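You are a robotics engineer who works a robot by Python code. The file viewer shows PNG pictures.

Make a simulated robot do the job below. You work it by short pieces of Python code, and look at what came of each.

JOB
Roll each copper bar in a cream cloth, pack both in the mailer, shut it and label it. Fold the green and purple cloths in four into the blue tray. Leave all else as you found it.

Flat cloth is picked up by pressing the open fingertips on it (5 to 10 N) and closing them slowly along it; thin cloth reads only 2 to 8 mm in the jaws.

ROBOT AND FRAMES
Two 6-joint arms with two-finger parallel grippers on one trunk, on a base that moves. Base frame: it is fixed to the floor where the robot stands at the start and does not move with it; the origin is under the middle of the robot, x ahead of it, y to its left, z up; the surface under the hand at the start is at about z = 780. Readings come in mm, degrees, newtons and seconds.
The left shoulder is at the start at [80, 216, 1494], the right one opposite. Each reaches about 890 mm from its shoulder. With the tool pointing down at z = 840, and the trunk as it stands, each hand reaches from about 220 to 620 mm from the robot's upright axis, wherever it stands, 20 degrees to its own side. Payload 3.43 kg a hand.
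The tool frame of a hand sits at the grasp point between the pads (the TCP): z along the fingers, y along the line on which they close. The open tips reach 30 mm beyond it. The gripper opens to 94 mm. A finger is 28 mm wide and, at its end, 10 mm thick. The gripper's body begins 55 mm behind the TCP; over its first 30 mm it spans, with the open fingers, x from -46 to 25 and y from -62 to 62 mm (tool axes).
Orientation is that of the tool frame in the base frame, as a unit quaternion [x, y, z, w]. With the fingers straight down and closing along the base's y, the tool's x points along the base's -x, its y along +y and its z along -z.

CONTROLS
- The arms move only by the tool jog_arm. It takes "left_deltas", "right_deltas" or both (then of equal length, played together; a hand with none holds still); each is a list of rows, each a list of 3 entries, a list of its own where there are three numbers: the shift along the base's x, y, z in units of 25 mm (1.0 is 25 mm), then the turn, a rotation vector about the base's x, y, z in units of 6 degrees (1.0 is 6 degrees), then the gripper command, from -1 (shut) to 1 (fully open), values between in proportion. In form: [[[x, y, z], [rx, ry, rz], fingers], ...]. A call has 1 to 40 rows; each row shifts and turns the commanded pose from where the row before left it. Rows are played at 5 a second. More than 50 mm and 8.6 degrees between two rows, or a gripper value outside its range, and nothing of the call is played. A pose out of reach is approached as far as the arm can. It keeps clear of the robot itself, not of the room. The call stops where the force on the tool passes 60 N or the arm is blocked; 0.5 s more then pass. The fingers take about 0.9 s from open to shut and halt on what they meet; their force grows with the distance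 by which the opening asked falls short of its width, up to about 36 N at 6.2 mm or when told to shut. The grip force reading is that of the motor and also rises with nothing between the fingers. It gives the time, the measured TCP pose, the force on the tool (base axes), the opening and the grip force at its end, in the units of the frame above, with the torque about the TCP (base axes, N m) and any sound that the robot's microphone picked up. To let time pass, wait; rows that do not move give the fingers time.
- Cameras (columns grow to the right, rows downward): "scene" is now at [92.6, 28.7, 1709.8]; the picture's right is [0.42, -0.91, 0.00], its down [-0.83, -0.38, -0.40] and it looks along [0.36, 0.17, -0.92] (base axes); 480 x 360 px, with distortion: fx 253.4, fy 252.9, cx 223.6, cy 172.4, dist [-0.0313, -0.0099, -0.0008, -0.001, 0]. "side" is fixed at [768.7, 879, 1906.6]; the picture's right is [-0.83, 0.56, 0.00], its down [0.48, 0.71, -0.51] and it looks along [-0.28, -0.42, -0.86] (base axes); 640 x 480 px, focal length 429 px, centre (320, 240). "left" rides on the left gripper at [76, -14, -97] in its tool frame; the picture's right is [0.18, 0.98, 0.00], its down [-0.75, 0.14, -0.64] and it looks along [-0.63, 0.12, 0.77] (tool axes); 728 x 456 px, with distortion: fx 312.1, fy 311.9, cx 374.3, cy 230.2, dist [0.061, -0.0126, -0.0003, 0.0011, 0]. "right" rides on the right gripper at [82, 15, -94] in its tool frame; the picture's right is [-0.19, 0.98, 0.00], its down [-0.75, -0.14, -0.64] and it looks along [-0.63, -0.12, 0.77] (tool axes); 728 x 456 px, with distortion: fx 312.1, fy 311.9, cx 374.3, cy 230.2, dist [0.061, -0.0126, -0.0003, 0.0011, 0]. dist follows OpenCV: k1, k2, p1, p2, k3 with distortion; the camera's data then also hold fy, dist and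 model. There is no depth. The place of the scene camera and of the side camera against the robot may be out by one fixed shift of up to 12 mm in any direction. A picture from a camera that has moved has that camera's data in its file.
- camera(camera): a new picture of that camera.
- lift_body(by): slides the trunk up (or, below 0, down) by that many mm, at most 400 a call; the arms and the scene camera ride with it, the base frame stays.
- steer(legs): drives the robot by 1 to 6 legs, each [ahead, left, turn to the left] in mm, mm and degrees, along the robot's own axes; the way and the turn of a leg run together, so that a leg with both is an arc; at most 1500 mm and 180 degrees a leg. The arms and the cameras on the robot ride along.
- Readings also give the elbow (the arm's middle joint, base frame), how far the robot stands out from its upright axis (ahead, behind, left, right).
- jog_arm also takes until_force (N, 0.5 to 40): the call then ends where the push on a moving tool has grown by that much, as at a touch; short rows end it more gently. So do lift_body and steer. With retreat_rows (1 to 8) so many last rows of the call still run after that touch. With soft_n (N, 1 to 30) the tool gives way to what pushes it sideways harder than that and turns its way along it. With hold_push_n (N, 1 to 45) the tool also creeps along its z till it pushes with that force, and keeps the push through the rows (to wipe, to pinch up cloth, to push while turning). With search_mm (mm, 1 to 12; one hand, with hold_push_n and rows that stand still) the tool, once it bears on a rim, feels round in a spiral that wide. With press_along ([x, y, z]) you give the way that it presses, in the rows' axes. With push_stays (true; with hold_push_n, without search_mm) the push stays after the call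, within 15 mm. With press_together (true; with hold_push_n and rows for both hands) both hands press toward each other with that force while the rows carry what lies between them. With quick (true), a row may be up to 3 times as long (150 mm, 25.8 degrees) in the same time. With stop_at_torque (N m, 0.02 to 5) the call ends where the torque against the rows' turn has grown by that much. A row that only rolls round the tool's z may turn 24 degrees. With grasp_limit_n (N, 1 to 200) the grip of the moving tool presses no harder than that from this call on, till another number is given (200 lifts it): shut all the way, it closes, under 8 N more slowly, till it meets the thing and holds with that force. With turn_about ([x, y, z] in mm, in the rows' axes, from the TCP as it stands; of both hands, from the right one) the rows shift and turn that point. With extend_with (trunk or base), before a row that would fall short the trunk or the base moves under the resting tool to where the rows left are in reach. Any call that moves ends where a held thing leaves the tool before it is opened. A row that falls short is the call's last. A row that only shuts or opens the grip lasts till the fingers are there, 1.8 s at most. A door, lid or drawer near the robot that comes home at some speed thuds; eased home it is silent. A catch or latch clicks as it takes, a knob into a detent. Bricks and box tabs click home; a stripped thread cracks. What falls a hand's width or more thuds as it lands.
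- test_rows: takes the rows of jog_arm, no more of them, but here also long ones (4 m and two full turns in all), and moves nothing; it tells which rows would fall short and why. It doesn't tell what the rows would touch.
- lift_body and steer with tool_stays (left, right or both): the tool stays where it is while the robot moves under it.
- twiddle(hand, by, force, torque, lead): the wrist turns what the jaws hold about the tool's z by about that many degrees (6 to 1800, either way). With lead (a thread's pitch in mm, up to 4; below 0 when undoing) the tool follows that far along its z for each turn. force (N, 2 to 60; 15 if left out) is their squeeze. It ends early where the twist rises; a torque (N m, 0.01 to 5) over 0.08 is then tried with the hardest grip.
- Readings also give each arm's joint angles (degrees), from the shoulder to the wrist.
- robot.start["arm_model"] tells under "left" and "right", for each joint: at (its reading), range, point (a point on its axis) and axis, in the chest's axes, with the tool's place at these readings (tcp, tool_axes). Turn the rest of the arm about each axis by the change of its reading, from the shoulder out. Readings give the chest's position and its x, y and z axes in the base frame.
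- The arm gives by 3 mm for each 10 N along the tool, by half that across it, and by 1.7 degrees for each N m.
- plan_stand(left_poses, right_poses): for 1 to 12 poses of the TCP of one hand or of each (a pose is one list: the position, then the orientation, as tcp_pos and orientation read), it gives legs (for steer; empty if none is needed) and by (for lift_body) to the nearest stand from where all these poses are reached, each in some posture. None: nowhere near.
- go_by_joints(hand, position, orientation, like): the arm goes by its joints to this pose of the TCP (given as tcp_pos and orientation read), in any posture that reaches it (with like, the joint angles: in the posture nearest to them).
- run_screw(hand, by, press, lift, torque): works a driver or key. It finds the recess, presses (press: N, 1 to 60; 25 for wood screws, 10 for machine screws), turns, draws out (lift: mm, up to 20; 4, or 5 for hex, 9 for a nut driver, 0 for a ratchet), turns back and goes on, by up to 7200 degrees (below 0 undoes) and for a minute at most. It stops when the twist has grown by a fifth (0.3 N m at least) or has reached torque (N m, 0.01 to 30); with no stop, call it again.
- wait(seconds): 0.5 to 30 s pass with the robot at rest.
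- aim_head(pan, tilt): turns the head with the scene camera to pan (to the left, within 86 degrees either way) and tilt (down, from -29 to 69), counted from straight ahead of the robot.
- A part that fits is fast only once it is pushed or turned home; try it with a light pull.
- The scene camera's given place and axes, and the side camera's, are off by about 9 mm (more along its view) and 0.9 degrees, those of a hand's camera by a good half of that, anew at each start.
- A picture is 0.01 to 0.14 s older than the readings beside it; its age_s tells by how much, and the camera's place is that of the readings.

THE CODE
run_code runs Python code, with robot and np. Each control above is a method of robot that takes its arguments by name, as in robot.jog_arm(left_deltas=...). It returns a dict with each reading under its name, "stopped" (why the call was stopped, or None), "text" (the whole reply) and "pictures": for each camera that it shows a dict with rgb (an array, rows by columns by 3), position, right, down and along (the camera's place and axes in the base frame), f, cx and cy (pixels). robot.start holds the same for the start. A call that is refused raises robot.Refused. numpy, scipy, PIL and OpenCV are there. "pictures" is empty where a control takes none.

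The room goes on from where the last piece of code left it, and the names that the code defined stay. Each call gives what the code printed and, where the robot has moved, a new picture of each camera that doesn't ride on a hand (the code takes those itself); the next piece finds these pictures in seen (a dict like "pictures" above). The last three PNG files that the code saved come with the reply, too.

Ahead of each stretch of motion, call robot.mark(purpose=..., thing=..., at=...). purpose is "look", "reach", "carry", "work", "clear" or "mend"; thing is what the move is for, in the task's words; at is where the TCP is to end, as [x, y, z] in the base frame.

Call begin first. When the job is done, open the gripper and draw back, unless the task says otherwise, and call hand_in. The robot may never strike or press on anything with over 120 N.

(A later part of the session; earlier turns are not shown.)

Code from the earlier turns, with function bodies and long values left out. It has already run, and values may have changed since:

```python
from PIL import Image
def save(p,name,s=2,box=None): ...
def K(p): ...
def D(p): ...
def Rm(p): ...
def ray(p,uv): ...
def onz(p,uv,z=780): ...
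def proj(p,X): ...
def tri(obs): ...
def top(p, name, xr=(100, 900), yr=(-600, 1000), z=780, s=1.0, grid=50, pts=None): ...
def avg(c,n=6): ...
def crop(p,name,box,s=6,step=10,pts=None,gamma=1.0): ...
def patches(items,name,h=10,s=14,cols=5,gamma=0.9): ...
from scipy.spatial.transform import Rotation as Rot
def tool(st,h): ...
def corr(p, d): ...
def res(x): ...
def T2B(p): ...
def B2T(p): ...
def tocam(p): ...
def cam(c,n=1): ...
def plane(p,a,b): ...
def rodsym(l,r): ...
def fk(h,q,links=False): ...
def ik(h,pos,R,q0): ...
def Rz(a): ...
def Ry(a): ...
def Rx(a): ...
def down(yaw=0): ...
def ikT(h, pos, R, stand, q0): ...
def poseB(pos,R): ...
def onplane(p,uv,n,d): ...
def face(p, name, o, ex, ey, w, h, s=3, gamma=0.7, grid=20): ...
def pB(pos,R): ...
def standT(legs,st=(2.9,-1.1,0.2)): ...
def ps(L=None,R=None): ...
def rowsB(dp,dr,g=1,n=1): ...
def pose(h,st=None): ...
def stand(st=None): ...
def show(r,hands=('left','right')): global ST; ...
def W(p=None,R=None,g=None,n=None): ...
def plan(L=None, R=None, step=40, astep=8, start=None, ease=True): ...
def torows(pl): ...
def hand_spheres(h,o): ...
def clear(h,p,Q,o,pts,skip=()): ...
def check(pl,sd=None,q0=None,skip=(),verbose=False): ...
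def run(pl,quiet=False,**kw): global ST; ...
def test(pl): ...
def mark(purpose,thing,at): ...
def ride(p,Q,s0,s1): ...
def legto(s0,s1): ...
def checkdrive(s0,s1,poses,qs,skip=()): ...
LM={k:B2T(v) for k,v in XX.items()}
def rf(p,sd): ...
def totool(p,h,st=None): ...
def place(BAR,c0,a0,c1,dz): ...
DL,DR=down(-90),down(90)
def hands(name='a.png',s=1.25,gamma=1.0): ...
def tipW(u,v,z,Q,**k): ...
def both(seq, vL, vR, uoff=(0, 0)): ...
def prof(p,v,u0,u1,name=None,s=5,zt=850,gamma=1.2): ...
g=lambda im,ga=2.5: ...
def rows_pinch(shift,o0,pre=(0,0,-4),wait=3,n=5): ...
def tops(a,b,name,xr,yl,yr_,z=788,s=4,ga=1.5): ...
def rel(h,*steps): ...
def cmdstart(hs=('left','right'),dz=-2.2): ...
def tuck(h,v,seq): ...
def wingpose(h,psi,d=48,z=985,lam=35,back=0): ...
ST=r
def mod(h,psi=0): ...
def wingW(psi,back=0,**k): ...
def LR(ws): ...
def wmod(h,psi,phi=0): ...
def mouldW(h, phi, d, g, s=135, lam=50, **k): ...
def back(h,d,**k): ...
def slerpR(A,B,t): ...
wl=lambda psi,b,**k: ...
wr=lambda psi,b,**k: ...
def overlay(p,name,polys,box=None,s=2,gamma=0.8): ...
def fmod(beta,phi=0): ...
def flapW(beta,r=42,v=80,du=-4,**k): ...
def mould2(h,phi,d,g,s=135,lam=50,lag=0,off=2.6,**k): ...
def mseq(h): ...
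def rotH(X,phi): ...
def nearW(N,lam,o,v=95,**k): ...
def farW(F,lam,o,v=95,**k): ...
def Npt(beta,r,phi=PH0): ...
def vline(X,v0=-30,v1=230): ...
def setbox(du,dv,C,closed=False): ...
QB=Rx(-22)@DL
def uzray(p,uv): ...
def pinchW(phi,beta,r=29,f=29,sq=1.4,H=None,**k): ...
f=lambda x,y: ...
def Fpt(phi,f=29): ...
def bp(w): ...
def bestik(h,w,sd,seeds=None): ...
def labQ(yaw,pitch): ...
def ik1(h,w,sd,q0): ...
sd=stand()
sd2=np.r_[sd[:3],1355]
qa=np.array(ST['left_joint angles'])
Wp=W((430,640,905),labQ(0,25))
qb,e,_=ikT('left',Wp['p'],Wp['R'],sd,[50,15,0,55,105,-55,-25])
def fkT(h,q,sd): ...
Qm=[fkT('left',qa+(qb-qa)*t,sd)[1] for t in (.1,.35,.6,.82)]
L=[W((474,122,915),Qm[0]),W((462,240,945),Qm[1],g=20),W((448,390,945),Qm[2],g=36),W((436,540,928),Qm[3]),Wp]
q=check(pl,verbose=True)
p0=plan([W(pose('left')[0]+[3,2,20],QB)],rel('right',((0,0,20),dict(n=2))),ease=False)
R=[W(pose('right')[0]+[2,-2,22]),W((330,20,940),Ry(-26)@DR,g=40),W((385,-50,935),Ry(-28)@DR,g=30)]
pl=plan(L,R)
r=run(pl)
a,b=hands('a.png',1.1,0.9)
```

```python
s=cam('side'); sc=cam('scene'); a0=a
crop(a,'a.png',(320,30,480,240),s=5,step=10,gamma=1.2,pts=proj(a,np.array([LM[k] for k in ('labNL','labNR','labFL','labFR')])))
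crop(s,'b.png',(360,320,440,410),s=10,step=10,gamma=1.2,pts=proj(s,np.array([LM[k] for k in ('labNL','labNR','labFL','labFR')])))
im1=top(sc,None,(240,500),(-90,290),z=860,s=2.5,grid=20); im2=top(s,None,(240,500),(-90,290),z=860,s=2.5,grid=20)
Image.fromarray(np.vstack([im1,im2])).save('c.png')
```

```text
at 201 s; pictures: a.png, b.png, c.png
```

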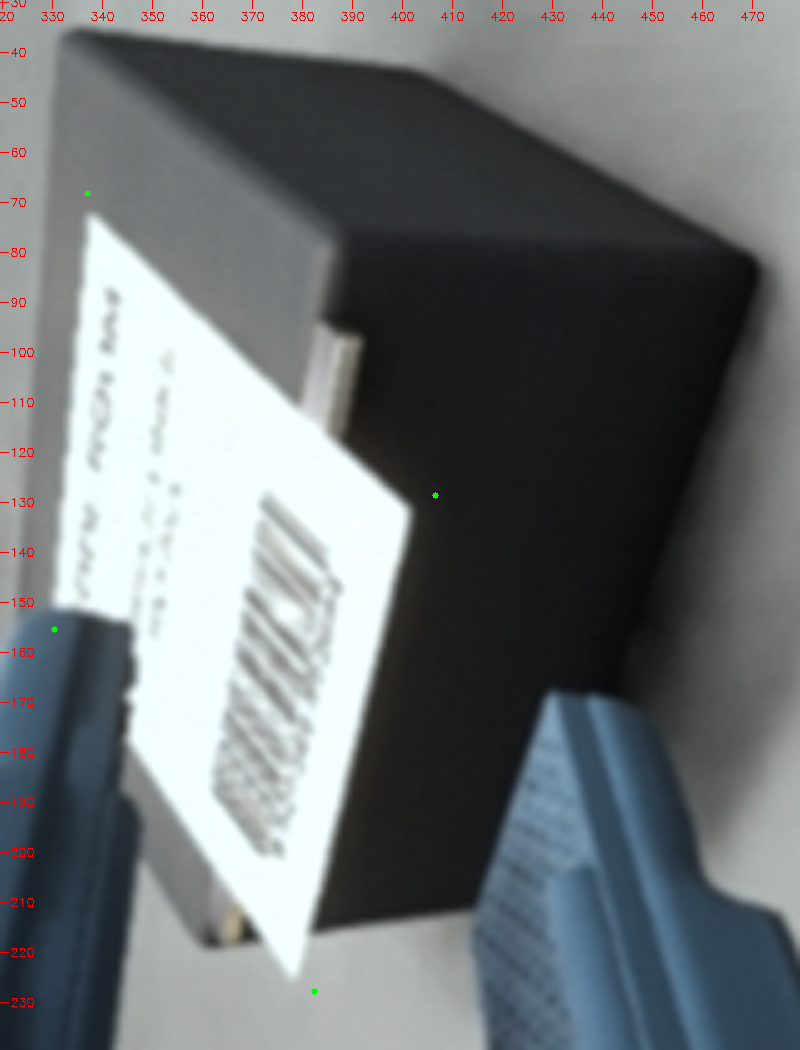

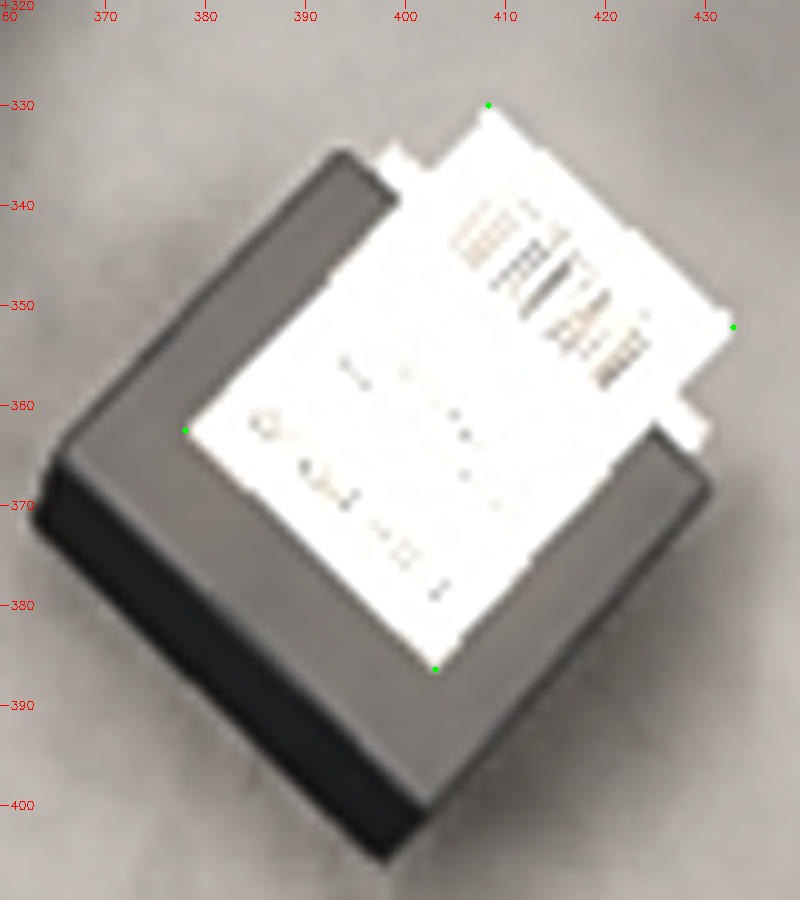

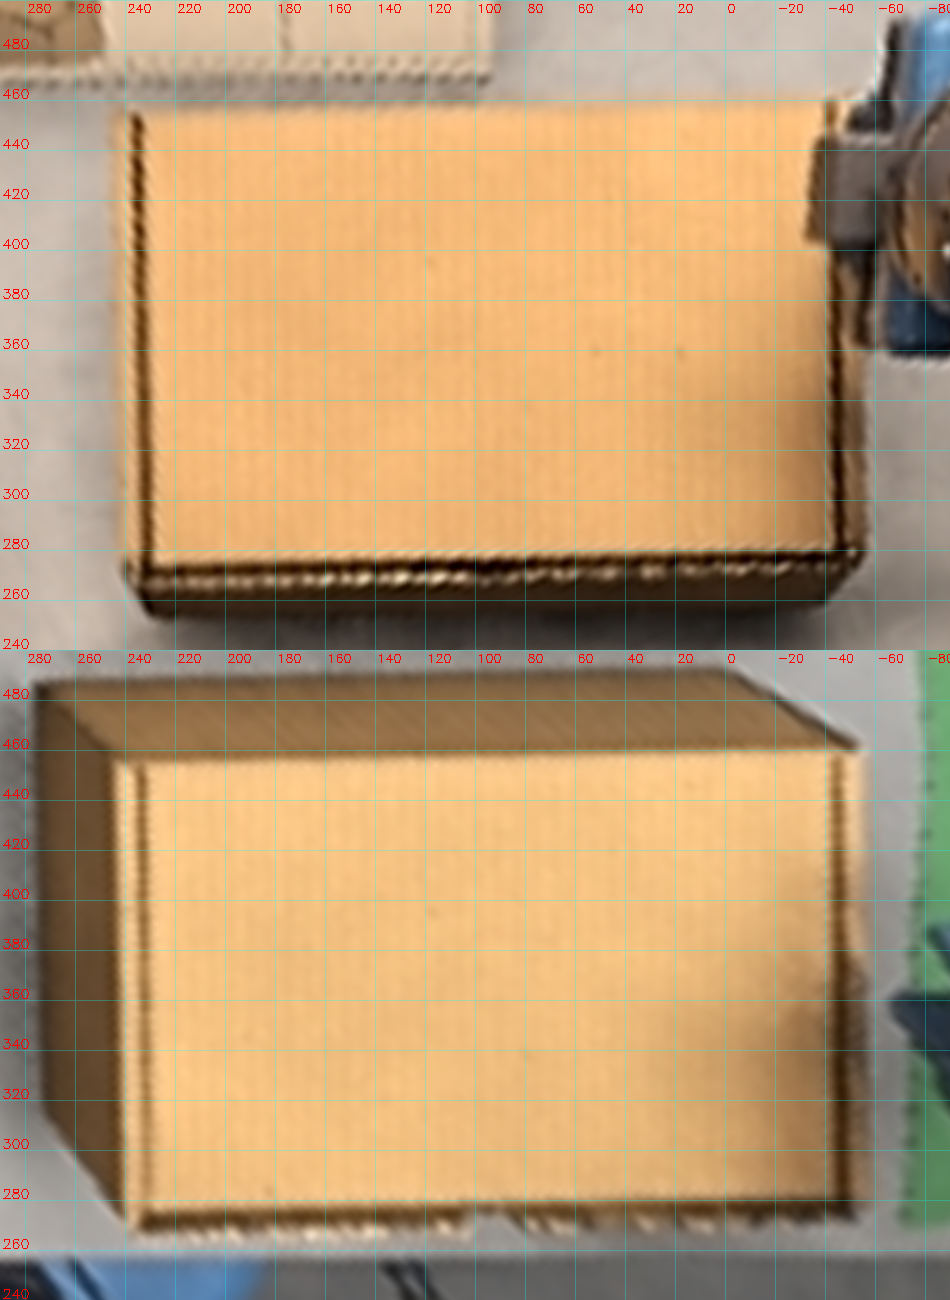

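```python
for nm,ua,us in (('NR',(402,131.5),(408.5,330)),('NL',(378,225.5),(433,352)),('FR',(337.3,72),(378,362.5)),('barR',(388,96),(399,333.8))):
    X,res=tri([(a,ua),(s,us)]); print(nm,X.round(1),res)
print(onplane(a,[(388,96),(392,97),(384,94),(387,77)],[0,1,0],627).round(1))
L=[tipW(470,668,866,labQ(0,10)),tipW(488,675,858,labQ(0,5),g=30)]
pl=plan(L,None); q=check(pl); test(pl)
```

```text
NR [506.7 635.2 856.9] [array([ 0.1, -1.4]), array([0.3, 0.1])]
NL [508.  711.5 856.9] [array([-0.1,  1.2]), array([-0.4, -0. ])]
FR [622.4 635.7 855.7] [array([-0. , -1.9]), array([0.5, 0.3])]
barR [531.5 624.2 856.5] [array([ 0. , -0.3]), array([0.1, 0. ])]
[[539.4 627.  851.8]
 [537.8 627.  849.6]
 [542.9 627.  853. ]
 [580.5 627.  831.7]]
rows 5 clear {'left': (22, 'label', 'finger', 5), 'right': (38, 'box', 'finger', 0)} ik err {'left': 0, 'right': 0} jump {'left': 11, 'right': 0} hands apart (311, 0) q end {'left': [60.0, 15.0, 0.0, 56.0, 95.0, -59.0, -19.0]}
every row is in reach
at 201 s; pictures: scene, side
```

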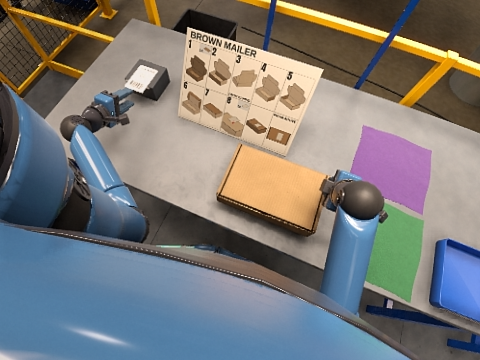

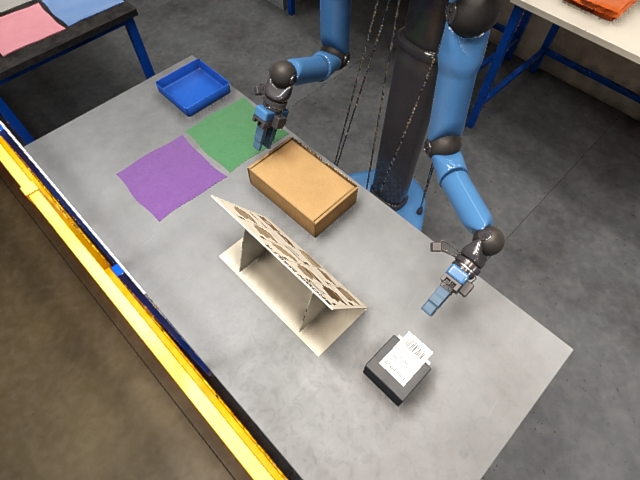

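```python
L=[tipW(476,666,868,labQ(0,11)),tipW(498,673.5,858,labQ(0,5),g=30),tipW(517,673.5,856.5,labQ(0,4),n=1.5)]
pl=plan(L,None); q=check(pl,skip=('label',)); mark('reach','label',L[-1]['p']); r=run(pl)
a=cam('left'); s=cam('side')
crop(a,'a.png',(300,0,500,300),s=4,step=10,gamma=1.0)
crop(s,'b.png',(370,290,460,390),s=9,step=10,gamma=1.2)
```

```text
rows 7 clear {'left': (21, 'table', 'hand', 6), 'right': (38, 'box', 'finger', 0)} ik err {'left': 0, 'right': 0} jump {'left': 14, 'right': 0} hands apart (311, 0) q end {'left': [56.0, 19.0, 0.0, 50.0, 100.0, -57.0, -23.0]}
t=203.3 stopped=None stand=[ -42.6  101.1   -0.5 1355. ]
 left: p=[487.1 673.7 858.4] z=[ 1.   -0.   -0.07] x=[-0. -1.  0.] F=[-0.4  3.3 -3.5] T=[ 0.03 -0.44 -0.43] open=30.4 grip=0.0
 left joints allow a turn about the tool's z of: [150.0, -190.0]
at 203 s; pictures: scene, side, a.png, b.png
```

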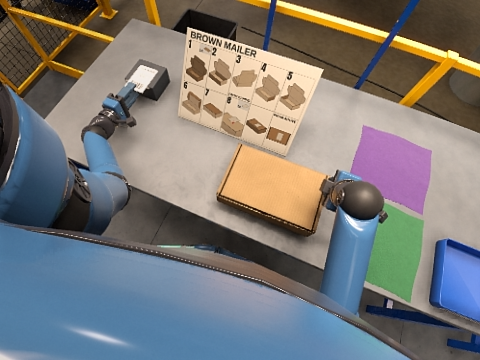

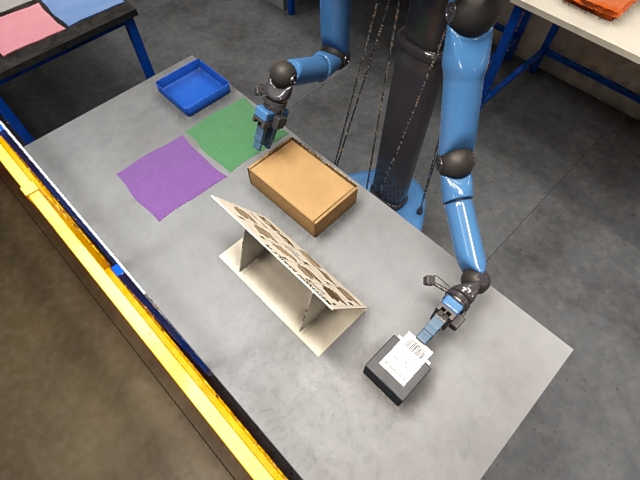

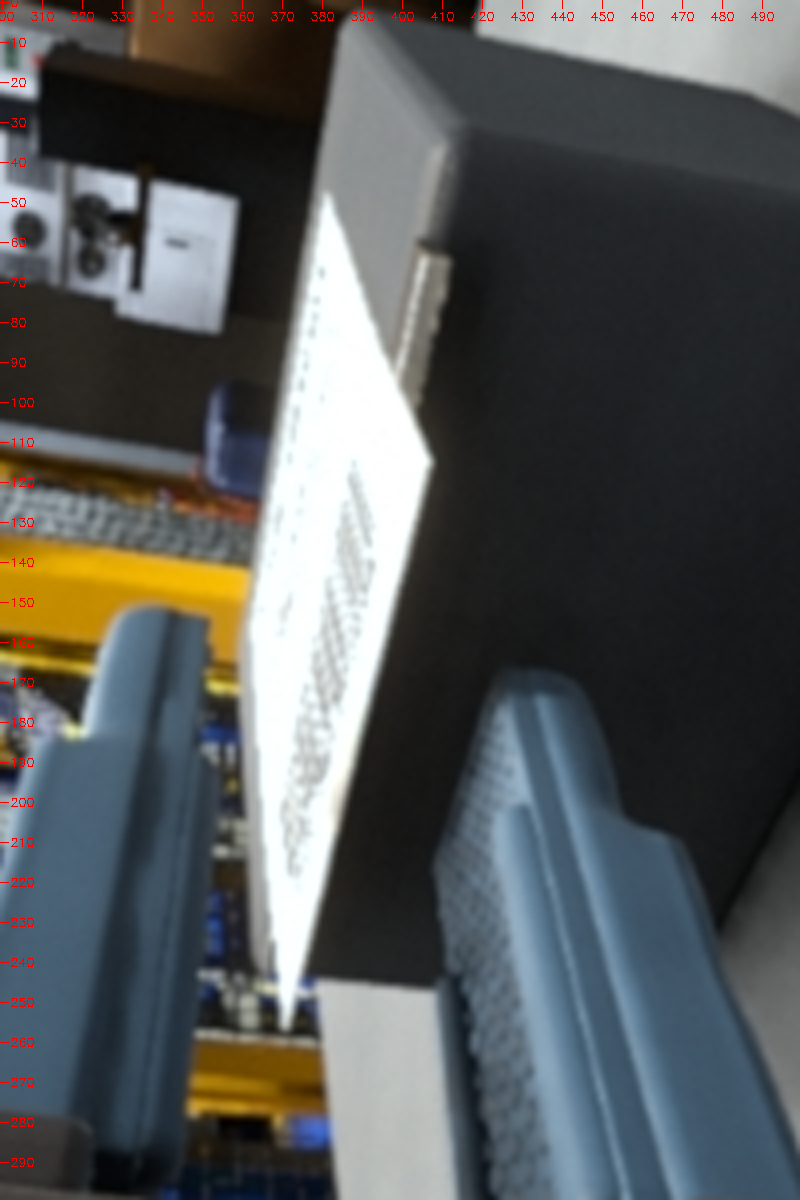

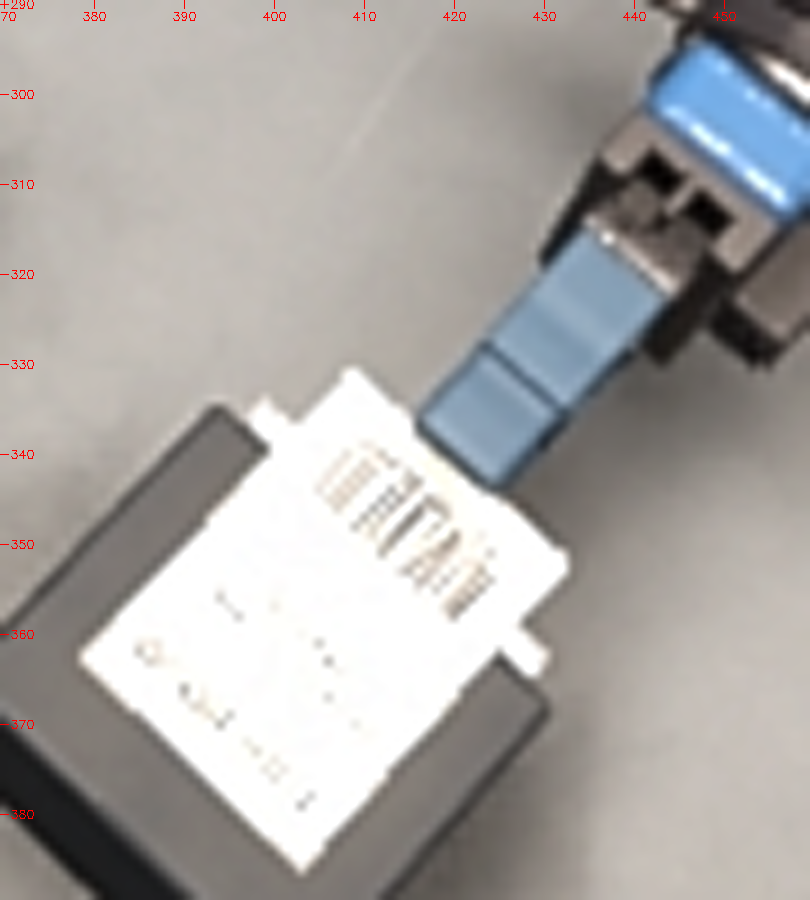

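```python
for nm,u0,u1,us in (('NR',(402,131.5),(407.6,114.5),(408.5,330)),('NL',(378,225.5),(370.8,257.5),(433,352)),('FR',(337.3,72),(381.2,47.5),(378,362.5)),('barR',(388,96),(408,62.5),(399,333.8))):
    X,res=tri([(a0,u0),(a,u1)]); X2,res2=tri([(a0,u0),(a,u1),(s,us)]); print(nm,X.round(1),res,X2.round(1),res2)
```

```text
NR [509.4 637.4 855. ] [array([-0.1,  0.3]), array([ 0.2, -0.4])] [506.6 635.7 856.3] [array([ 1. , -0.5]), array([-0.9, -3.1]), array([0.4, 0.3])]
NL [510.9 713.2 855. ] [array([0. , 0.1]), array([ 0. , -0.2])] [508.2 711.4 856.2] [array([0.6, 0.8]), array([-1.4,  1. ]), array([-0.5,  0. ])]
FR [623.4 637.6 855.2] [array([-0.1,  0.2]), array([ 0.1, -0.3])] [622.4 636.3 855.5] [array([ 0.1, -1.1]), array([ 0.1, -2.3]), array([0.7, 0.5])]
barR [536.4 626.2 853.7] [array([-0.2,  0.4]), array([ 0.4, -0.7])] [531.4 624.6 855.6] [array([1.2, 0.5]), array([-1.5, -3.1]), array([0.2, 0.2])]
at 203 s; pictures: none, as the robot has not moved
```

```python
L=[tipW(527,675,855,labQ(0,2),g=24,n=2),W(g=0,n=2),W(n=3)]
pl=plan(L,None,ease=False); r=run(pl)
a=cam('left'); s=cam('side')
crop(a,'a.png',(300,0,500,300),s=3,step=10,gamma=1.0)
crop(s,'b.png',(360,300,450,410),s=7,step=10,gamma=1.2)
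```

```text
t=205.5 stopped=None stand=[ -42.8  100.9   -0.5 1355. ]
 left: p=[497.2 674.6 857. ] z=[ 1.    0.01 -0.03] x=[ 0.01 -1.   -0.  ] F=[-0.4  4.4 -1.9] T=[ 0.18 -0.69 -0.45] open=0.3 grip=33.3
 left_mean force: [-1.74, 4.73, -2.56]
 right_mean force: [0.28, 1.56, -0.48]
 left joints allow a turn about the tool's z of: [140.0, -200.0]
at 206 s; pictures: scene, side, a.png, b.png
```

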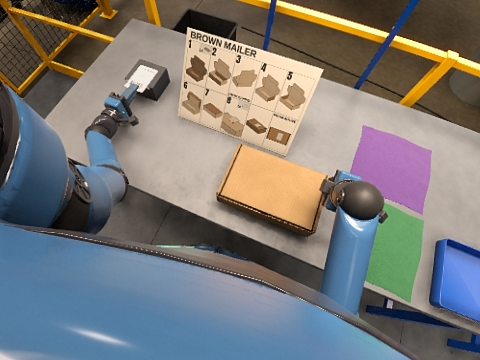

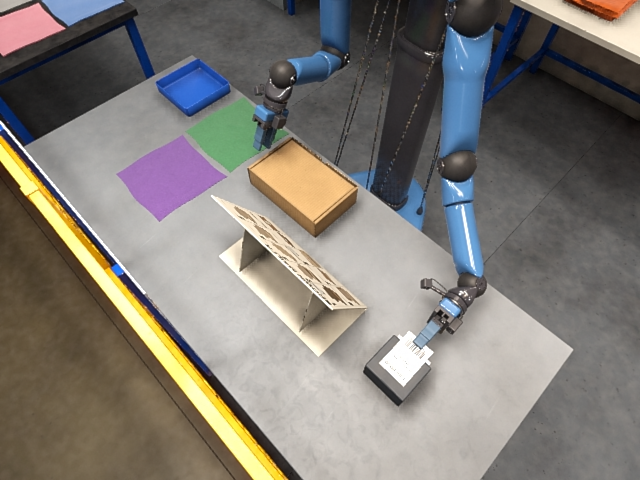

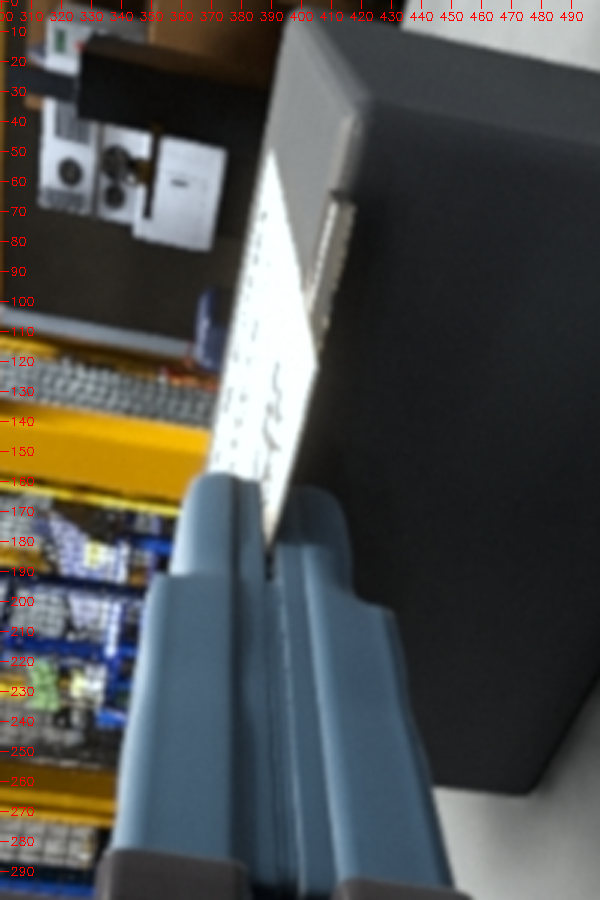

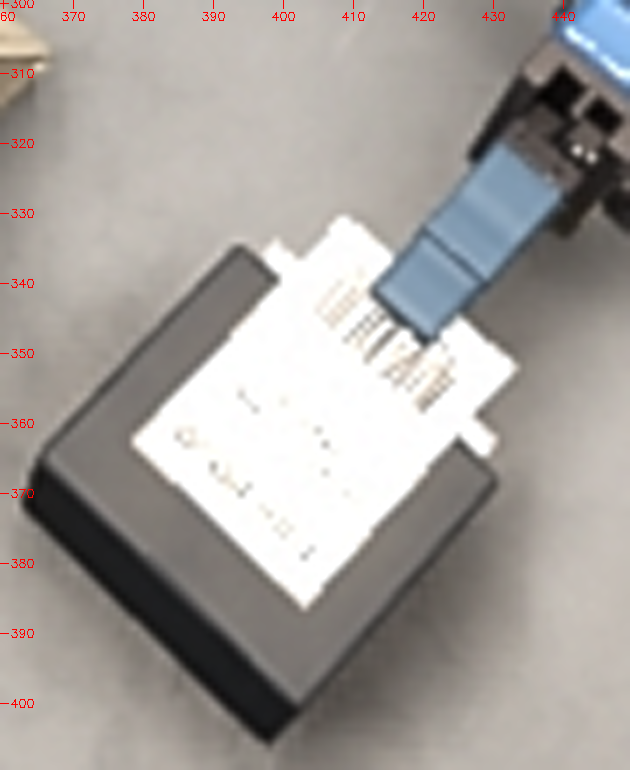

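```python
def arc(t,dz=0): return tipW(623-96*np.cos(np.radians(t)),675,856+96*np.sin(np.radians(t))+dz,labQ(0,t+1))
L=[arc(7,1),arc(14,2),arc(21,5),tipW(528,675,915,labQ(0,22))]
pl=plan(L,None,step=15); q=check(pl,skip=('label',)); mark('carry','label',[300,74,880]); r=run(pl,until_force=8)
a=cam('left'); s=cam('side')
crop(a,'a.png',(250,0,550,300),s=3,step=20,gamma=1.0)
crop(s,'b.png',(360,300,460,410),s=7,step=10,gamma=1.2)
```

```text
rows 7 clear {'left': (13, 'disp', 'finger', 0), 'right': (37, 'box', 'finger', 0)} ik err {'left': 0, 'right': 0} jump {'left': 13, 'right': 0} hands apart (311, 0) q end {'left': [53.0, 15.0, 0.0, 79.0, 61.0, -58.0, 21.0]}
t=208.7 stopped=None stand=[ -42.8  101.    -0.5 1355. ]
 left: p=[499.9 674.8 924.7] z=[ 0.93 -0.   -0.38] x=[-0. -1.  0.] F=[ 1.1  0.3 -1.2] T=[-0.09 -0.15 -0.04] open=0.3 grip=33.9
 left joints allow a turn about the tool's z of: [190.0, -150.0]
at 209 s; pictures: scene, side, a.png, b.png
```

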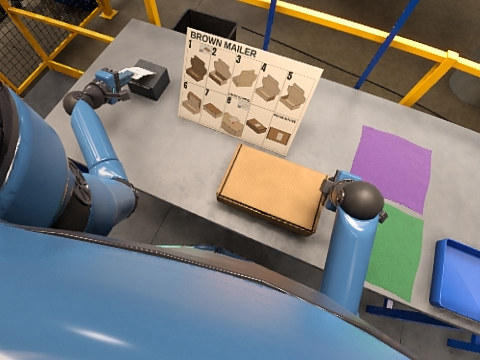

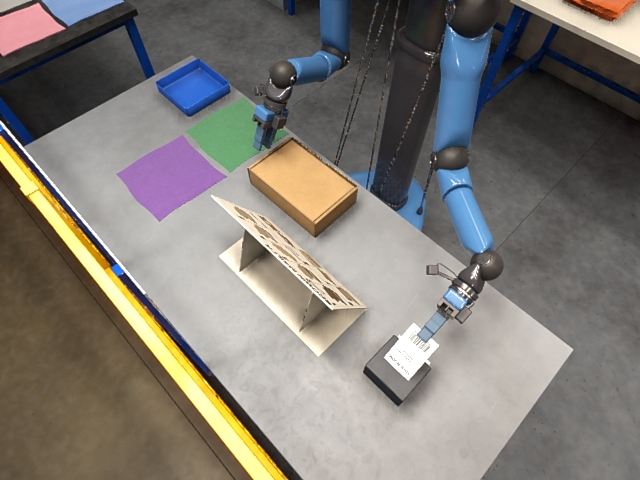

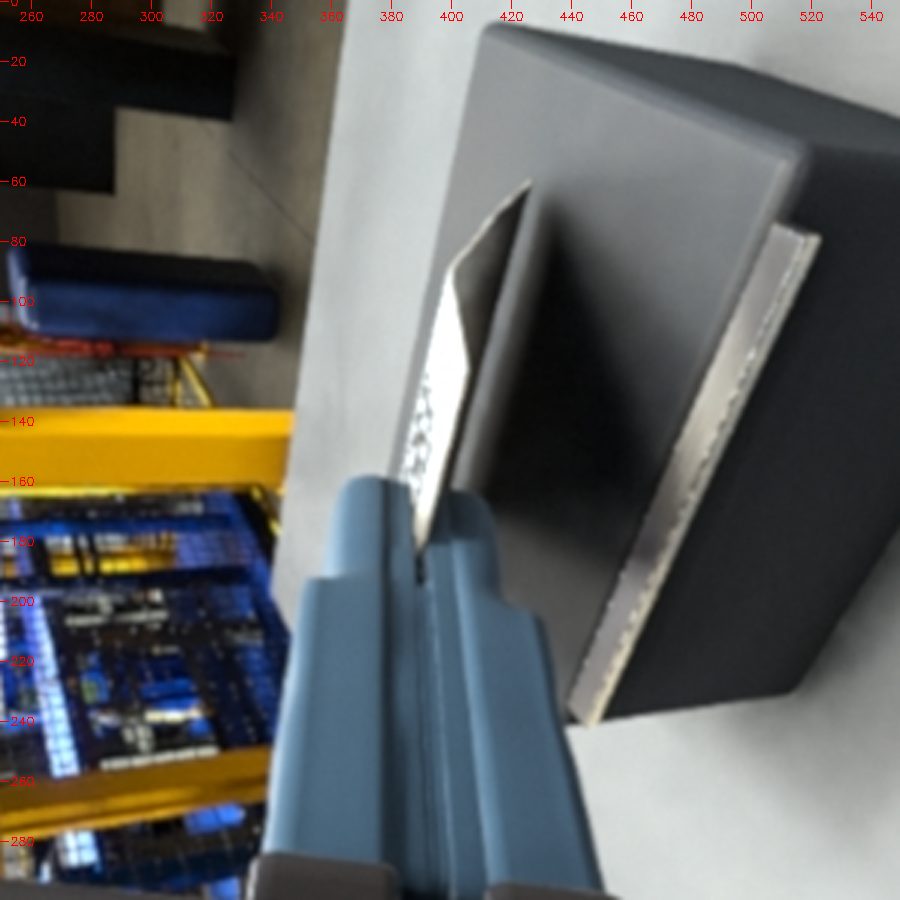

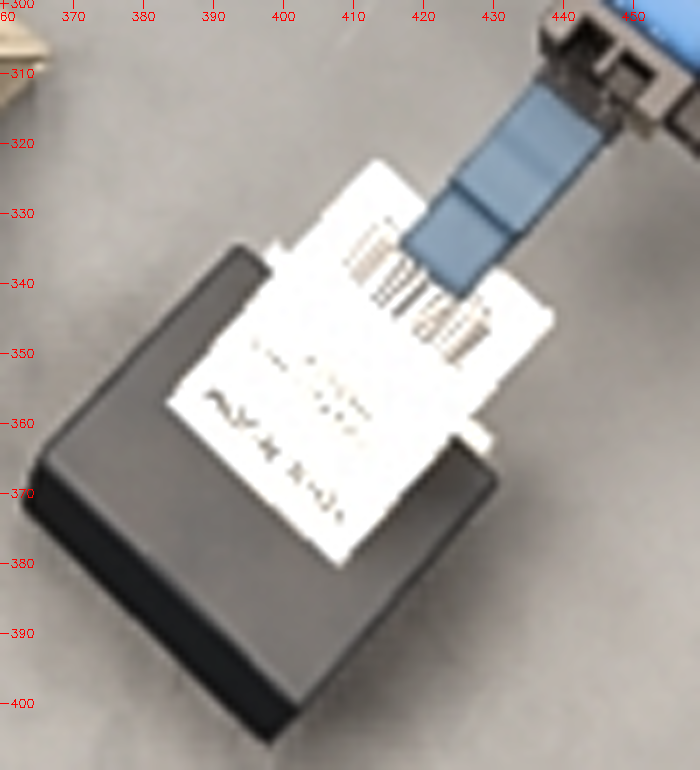

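```python
pp=np.array([(468,368),(452,268),(487,218),(530,181)])/3+[250,0]-.5
X=onplane(a,pp,[0,1,0],637.3); pL,QL=pose('left'); tip=pL+30*QL[:,2]
print(X.round(1), tip.round(1)); d=np.diff(X,axis=0); print('len',np.linalg.norm(d,axis=1).round(1),'pitch',np.degrees(np.arctan2(-d[:,2],d[:,0])).round(1))
print('tool coords',((X-tip)@QL).round(1))
print(tri([(a,pp[-1]),(s,(383.4,357))]))
```

```text
[[510.8 637.3 920.7]
 [545.8 637.3 905.9]
 [574.  637.3 885.6]
 [604.9 637.3 859.6]] [527.7 674.7 913.4]
len [37.9 34.8 40.4] pitch [22.9 35.8 40.1]
tool coords [[ 37.4  -0.4 -18.2]
 [ 37.3   0.1  19.7]
 [ 37.2   8.2  53.6]
 [ 37.   20.7  92. ]]
(array([604.45, 636.17, 860.02]), [array([ 0.3, -2. ]), array([0.4, 0.2])])
at 209 s; pictures: none, as the robot has not moved
```

```python
ZL=857.0; UF=423.5; VL=76.5
def layW(al,p,dz=0,**k):
    h1=np.array([UF-75.6*np.cos(np.radians(al)),ZL+75.6*np.sin(np.radians(al))+dz]); t=h1-20*np.array([np.cos(np.radians(p)),-np.sin(np.radians(p))])
    return tipW(t[0],VL,t[1],labQ(1,p),**k)
L=[tipW(490,668,944,labQ(0,27)),tipW(410,560,955,labQ(0,38)),tipW(372,330,958,labQ(0,45)),tipW(364,150,952,labQ(1,42)),layW(49,38,14)]
R=[W(),W(),W(),W(),W()]
pl=plan(L,None); q=check(pl,verbose=True,skip=('label',)); test(pl)
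L2=[layW(49,38,0),layW(37,36),layW(25,35),layW(12,34),layW(2,33,1)]
pl2=plan(L2,None,start={'left':(L[-1]['p'],L[-1]['R'],0)}); check(pl2,q0=q,verbose=True)
test(plan(L+L2,None,step=48,astep=8.4))
```

```text
0 left [500. 675. 925.] [ 53.  15.   0.  79.  61. -58.  20.] 0.0 (55, 'disp', 'finger')
1 left [487. 674. 939.] [ 55.  14.   0.  84.  57. -62.  25.] 0.0 (72, 'disp', 'finger')
2 left [459. 666. 959.] [ 56.  11.   0.  94.  52. -69.  31.] 0.0 (103, 'disp', 'finger')
3 left [433. 645. 966.] [ 57.   7.   0. 102.  48. -74.  35.] 0.0 (124, 'disp', 'finger')
4 left [408. 610. 970.] [ 56.   2.   0. 111.  45. -78.  39.] 0.0 (145, 'disp', 'finger')
5 left [390. 571. 973.] [ 54.  -3.   0. 119.  41. -81.  43.] 0.0 (164, 'disp', 'finger')
6 left [380. 536. 975.] [ 51.  -8.   0. 125.  38. -81.  46.] 0.0 (167, 'card3', 'finger')
7 left [372. 500. 976.] [ 47. -13.   0. 130.  34. -80.  49.] 0.0 (174, 'card3', 'finger')
8 left [365. 462. 977.] [ 41. -17.   0. 135.  30. -78.  54.] 0.0 (181, 'card3', 'finger')
9 left [360. 423. 978.] [ 33. -22.   0. 139.  24. -75.  61.] 0.0 (186, 'card2', 'finger')
10 left [355. 384. 979.] [ 23. -25.   0. 142.  17. -73.  69.] 0.0 (158, 'box', 'finger')
11 left [352. 345. 979.] [ 10. -27.   0. 143.   7. -71.  81.] 0.0 (129, 'box', 'finger')
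12 left [349. 306. 979.] [ -3. -28.   0. 144.  -3. -71.  93.] 0.0 (106, 'box', 'finger')
13 left [347. 268. 978.] [-16. -27.   0. 143. -13. -71. 106.] 0.0 (92, 'box', 'finger')
14 left [346. 230. 977.] [-29. -25.   0. 141. -22. -75. 117.] 0.0 (90, 'box', 'finger')
15 left [344. 191. 975.] [-39. -22.   0. 138. -29. -79. 126.] 0.0 (88, 'box', 'finger')
16 left [342. 153. 972.] [-47. -18.   0. 135. -34. -83. 132.] 0.0 (86, 'box', 'finger')
17 left [339. 115. 967.] [-54. -14.   0. 130. -40. -84. 138.] 0.0 (81, 'box', 'finger')
18 left [336.  87. 961.] [-59. -11.   0. 126. -43. -85. 142.] 0.0 (76, 'box', 'finger')
19 left [335.  76. 959.] [-61. -10.   0. 124. -45. -85. 144.] 0.0 (73, 'box', 'finger')
rows 19 clear {'left': (55, 'disp', 'finger', 0), 'right': (37, 'box', 'finger', 0)} ik err {'left': 0, 'right': 0} jump {'left': 14, 'right': 0} hands apart (9, 19) q end {'left': [-61.0, -10.0, 0.0, 124.0, -45.0, -85.0, 144.0]}
left hand would fall short: row 8, 9, 10, 11, 12, 13, 14, 15, 16, 17, 18, 19 (row 8: the arm would meet the robot's body; short by 29.0 mm and 1.0 degrees; another posture of the arm reaches the last pose; with extend_with the robot looks for a place from which the rows are in reach)
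0 left [335.  76. 959.] [-61. -10.   0. 124. -45. -85. 144.] 0.0 (73, 'box', 'finger')
1 left [335.  76. 945.] [-61. -11.   0. 122. -45. -83. 146.] 0.0 (59, 'box', 'finger')
2 left [315.  76. 920.] [-65. -14.   0. 118. -50. -81. 154.] 0.0 (35, 'box', 'finger')
3 left [307.  76. 897.] [-68. -15.   0. 114. -53. -79. 160.] 0.0 (13, 'box', 'finger')
4 left [306.  76. 888.] [-68. -15.   0. 112. -54. -77. 162.] 0.0 (4, 'box', 'finger')
rows 4 clear {'left': (4, 'box', 'finger', 4)} ik err {'left': 0} jump {'left': 8} hands apart (1000000000.0, 0) q end {'left': [-68.0, -15.0, 0.0, 112.0, -54.0, -77.0, 162.0]}
left hand would fall short: row 7, 8, 9, 10, 11, 12, 13, 14, 15, 16, 17, 18, 19, 20 (row 7: the arm would meet the robot's body; short by 6.0 mm and 0.0 degrees; no clear posture reaches the last pose from here; it does with the base -100.0 mm ahead and 0.0 to the left; it does with the tool turned by [-8.0, -2.0, -13.0] degrees about the base axes; with extend_with the robot looks for a place from which the rows are in reach)
at 209 s; pictures: scene, side
```

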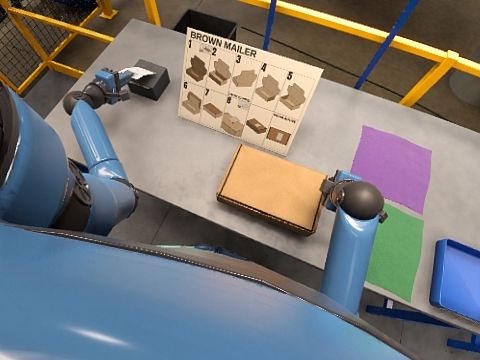

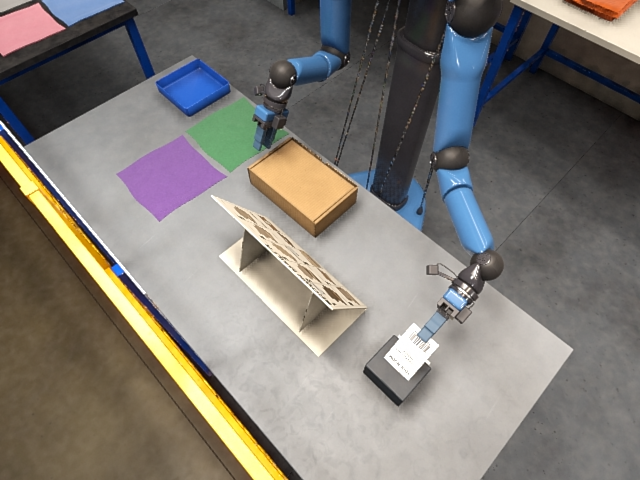

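```python
def moved(ws,sd):
    s0=stand(); out=[]
    for x in ws:
        y=dict(x)
        if x['p'] is not None: y['p']=ride(x['p'],np.eye(3),sd,s0)[0]
        if x['R'] is not None: y['R']=Rz(s0[2]-sd[2])@x['R']
        out.append(y)
    return out
def longrows(h,ws,start=None):
    p,Q=start or pose(h); rows=[]
    for x in ws:
        p2=p if x['p'] is None else x['p']; Q2=Q if x['R'] is None else x['R']
        rows.append([(T2B(p2-p)/25).tolist(),(T2B(np.degrees(Rot.from_matrix(Q2@Q.T).as_rotvec()))/6).tolist(),0.0]); p,Q=p2,Q2
    return rows
def testat(L,R,sd):
    kw={}
    if L: kw['left_deltas']=longrows('left',moved(L,sd))
    if R: kw['right_deltas']=longrows('right',moved(R,sd))
    print(robot.test_rows(**kw)['text'])
sdB=np.array([-165,-40,-.5,1355])
La=[tipW(405,520,948,labQ(0,30)),tipW(385,380,955,labQ(0,38)),tipW(368,200,954,labQ(1,41)),layW(49,38,14)]+L2
QP=Rx(15)@Ry(-8)@DR
Ra=[W(),W(),W(),W(),W(),W(),tipW(395,-40,900,Rx(15)@DR),tipW(388,50,890,Rx(10)@DR),tipW(388,76,857,Rx(4)@DR)]
testat(La,Ra,sdB)
for x in La: print(ik1('left',x,sdB,[0,0,0,110,0,-60,90]))
print(ik1('right',Ra[-1],sdB,[-40,30,0,60,0,-80,-50]))
```

```text
every row is in reach
q [51.0, 15.0, 0.0, 90.0, 47.0, -67.0, 36.0] e 0.0 elbow [0.0, 276.0, 1016.0] wrist [202.0, 520.0, 1066.0]
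q [36.0, 2.0, 0.0, 114.0, 29.0, -72.0, 56.0] e 0.0 elbow [-45.0, 203.0, 994.0] wrist [200.0, 380.0, 1100.0]
q [5.0, -9.0, 0.0, 127.0, 2.0, -69.0, 86.0] e 0.0 elbow [-106.0, 173.0, 992.0] wrist [191.0, 196.0, 1108.0]
q [-21.0, -11.0, 0.0, 124.0, -20.0, -65.0, 113.0] e 0.0 elbow [-111.0, 186.0, 992.0] wrist [173.0, 72.0, 1085.0]
q [-21.0, -11.0, 0.0, 122.0, -20.0, -63.0, 114.0] e 0.0 elbow [-115.0, 187.0, 992.0] wrist [173.0, 72.0, 1071.0]
q [-23.0, -14.0, 0.0, 121.0, -23.0, -58.0, 117.0] e 0.0 elbow [-132.0, 196.0, 995.0] wrist [157.0, 72.0, 1052.0]
q [-24.0, -16.0, 0.0, 120.0, -26.0, -54.0, 120.0] e 0.0 elbow [-144.0, 202.0, 997.0] wrist [146.0, 72.0, 1035.0]
q [-24.0, -18.0, 0.0, 117.0, -28.0, -50.0, 124.0] e 0.0 elbow [-152.0, 206.0, 999.0] wrist [138.0, 72.0, 1015.0]
q [-25.0, -18.0, 0.0, 115.0, -31.0, -47.0, 127.0] e 0.0 elbow [-155.0, 209.0, 1000.0] wrist [134.0, 72.0, 1000.0]
q [-34.0, 38.0, 0.0, 59.0, 3.0, -94.0, -56.0] e 0.0 elbow [122.0, -117.0, 1091.0] wrist [388.0, 60.0, 1091.0]
at 209 s; pictures: scene, side
```

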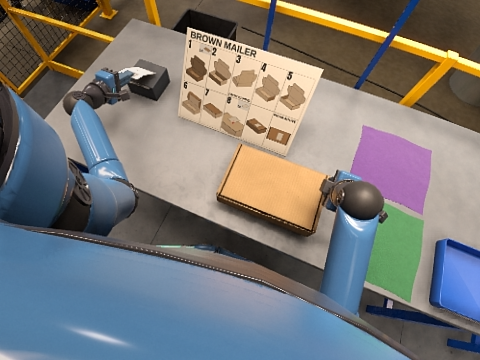

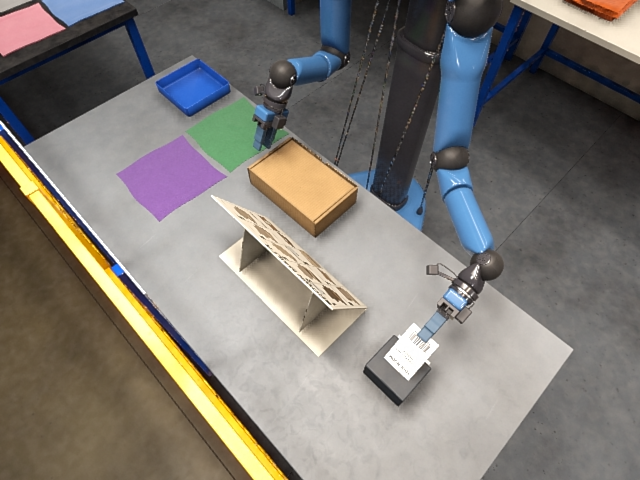

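```python
s=cam('side')
top(s,'a.png',(-1400,400),(-900,1100),z=0,s=.5,grid=200); top(s,'b.png',(-1000,400),(-600,1100),z=780,s=.6,grid=200)
print(ST['stands out'], onz(s,(470,126),0), onz(s,(513,8),780), onz(s,(639,62),780))
```

```text
[570.0, 400.0, 630.0, 340.0] [-1109.78     2.05     0.  ] [-1022.46     3.74   780.  ] [-1070.15   567.39   780.  ]
at 209 s; pictures: a.png, b.png
```

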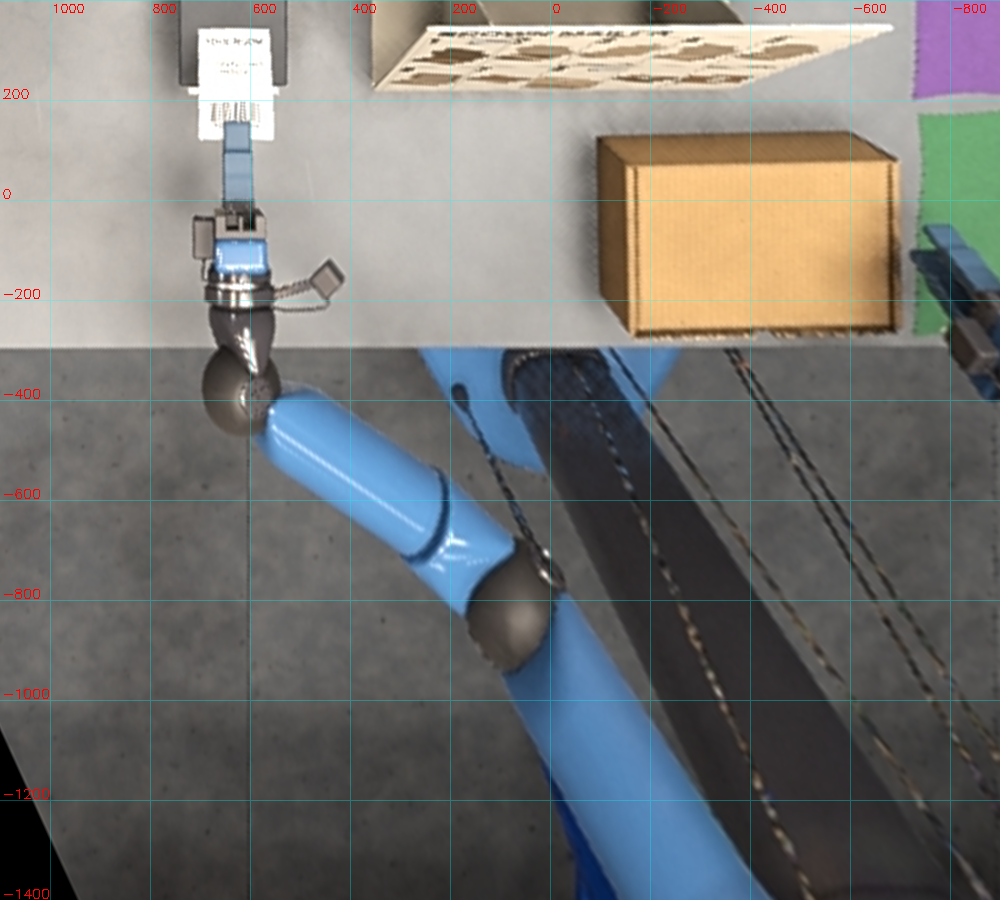

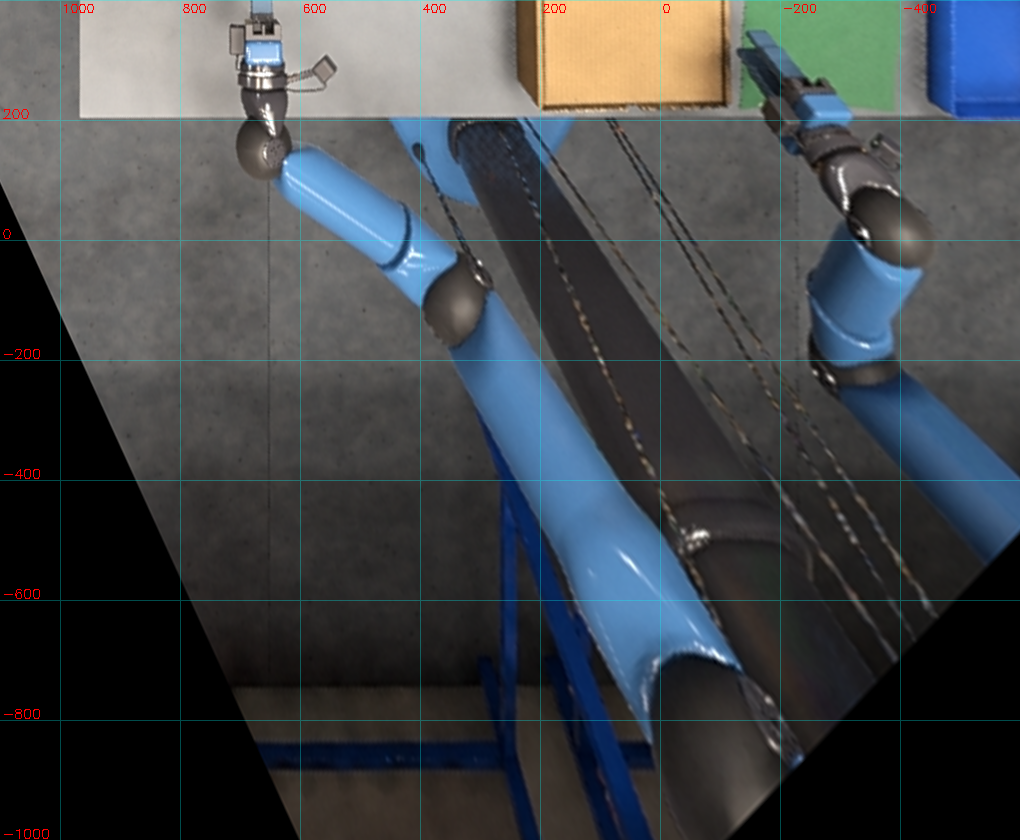

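```python
L=[tipW(522,668,948,labQ(0,30))]
pl=plan(L,None); q=check(pl,skip=('label',)); checkdrive(stand(),sdB,{'left':(L[0]['p'],L[0]['R']),'right':pose('right')},q,skip=('label',))
mark('carry','label',layW(2,33,1)['p']); r=run(pl,quiet=True)
if not r['stopped']: show(robot.steer(legs=[legto(stand(),sdB)]))
a,b=hands('a.png',1.1,0.9)
```

```text
rows 1 clear {'left': (55, 'disp', 'finger', 0), 'right': (37, 'box', 'finger', 0)} ik err {'left': 0, 'right': 0} jump {'left': 15, 'right': 0} hands apart (311, 0) q end {'left': [52.0, 16.0, 0.0, 90.0, 47.0, -67.0, 35.0]}
leg [-120.9 -142.1   -0. ] {'left': (90, 'disp', 'finger', np.float64(0.0)), 'right': (37, 'box', 'finger', np.float64(0.0))}
t=211.7 stopped=None stand=[-164.9  -40.4   -0.4 1355. ]
 left: p=[373.1 528.2 963.7] z=[ 0.86 -0.   -0.5 ] x=[ 0. -1.  0.] F=[ 0.5 -0.5  1.3] T=[0.03 0.05 0.06] open=0.3 grip=33.8
 right: p=[ 263.4 -190.4  934.5] z=[ 0.47  0.01 -0.88] x=[ 0. -1. -0.] F=[1.5 0.5 0.7] T=[-0.2   0.13 -0.21] open=30.2 grip=0.1
at 212 s; pictures: scene, side, a.png
```

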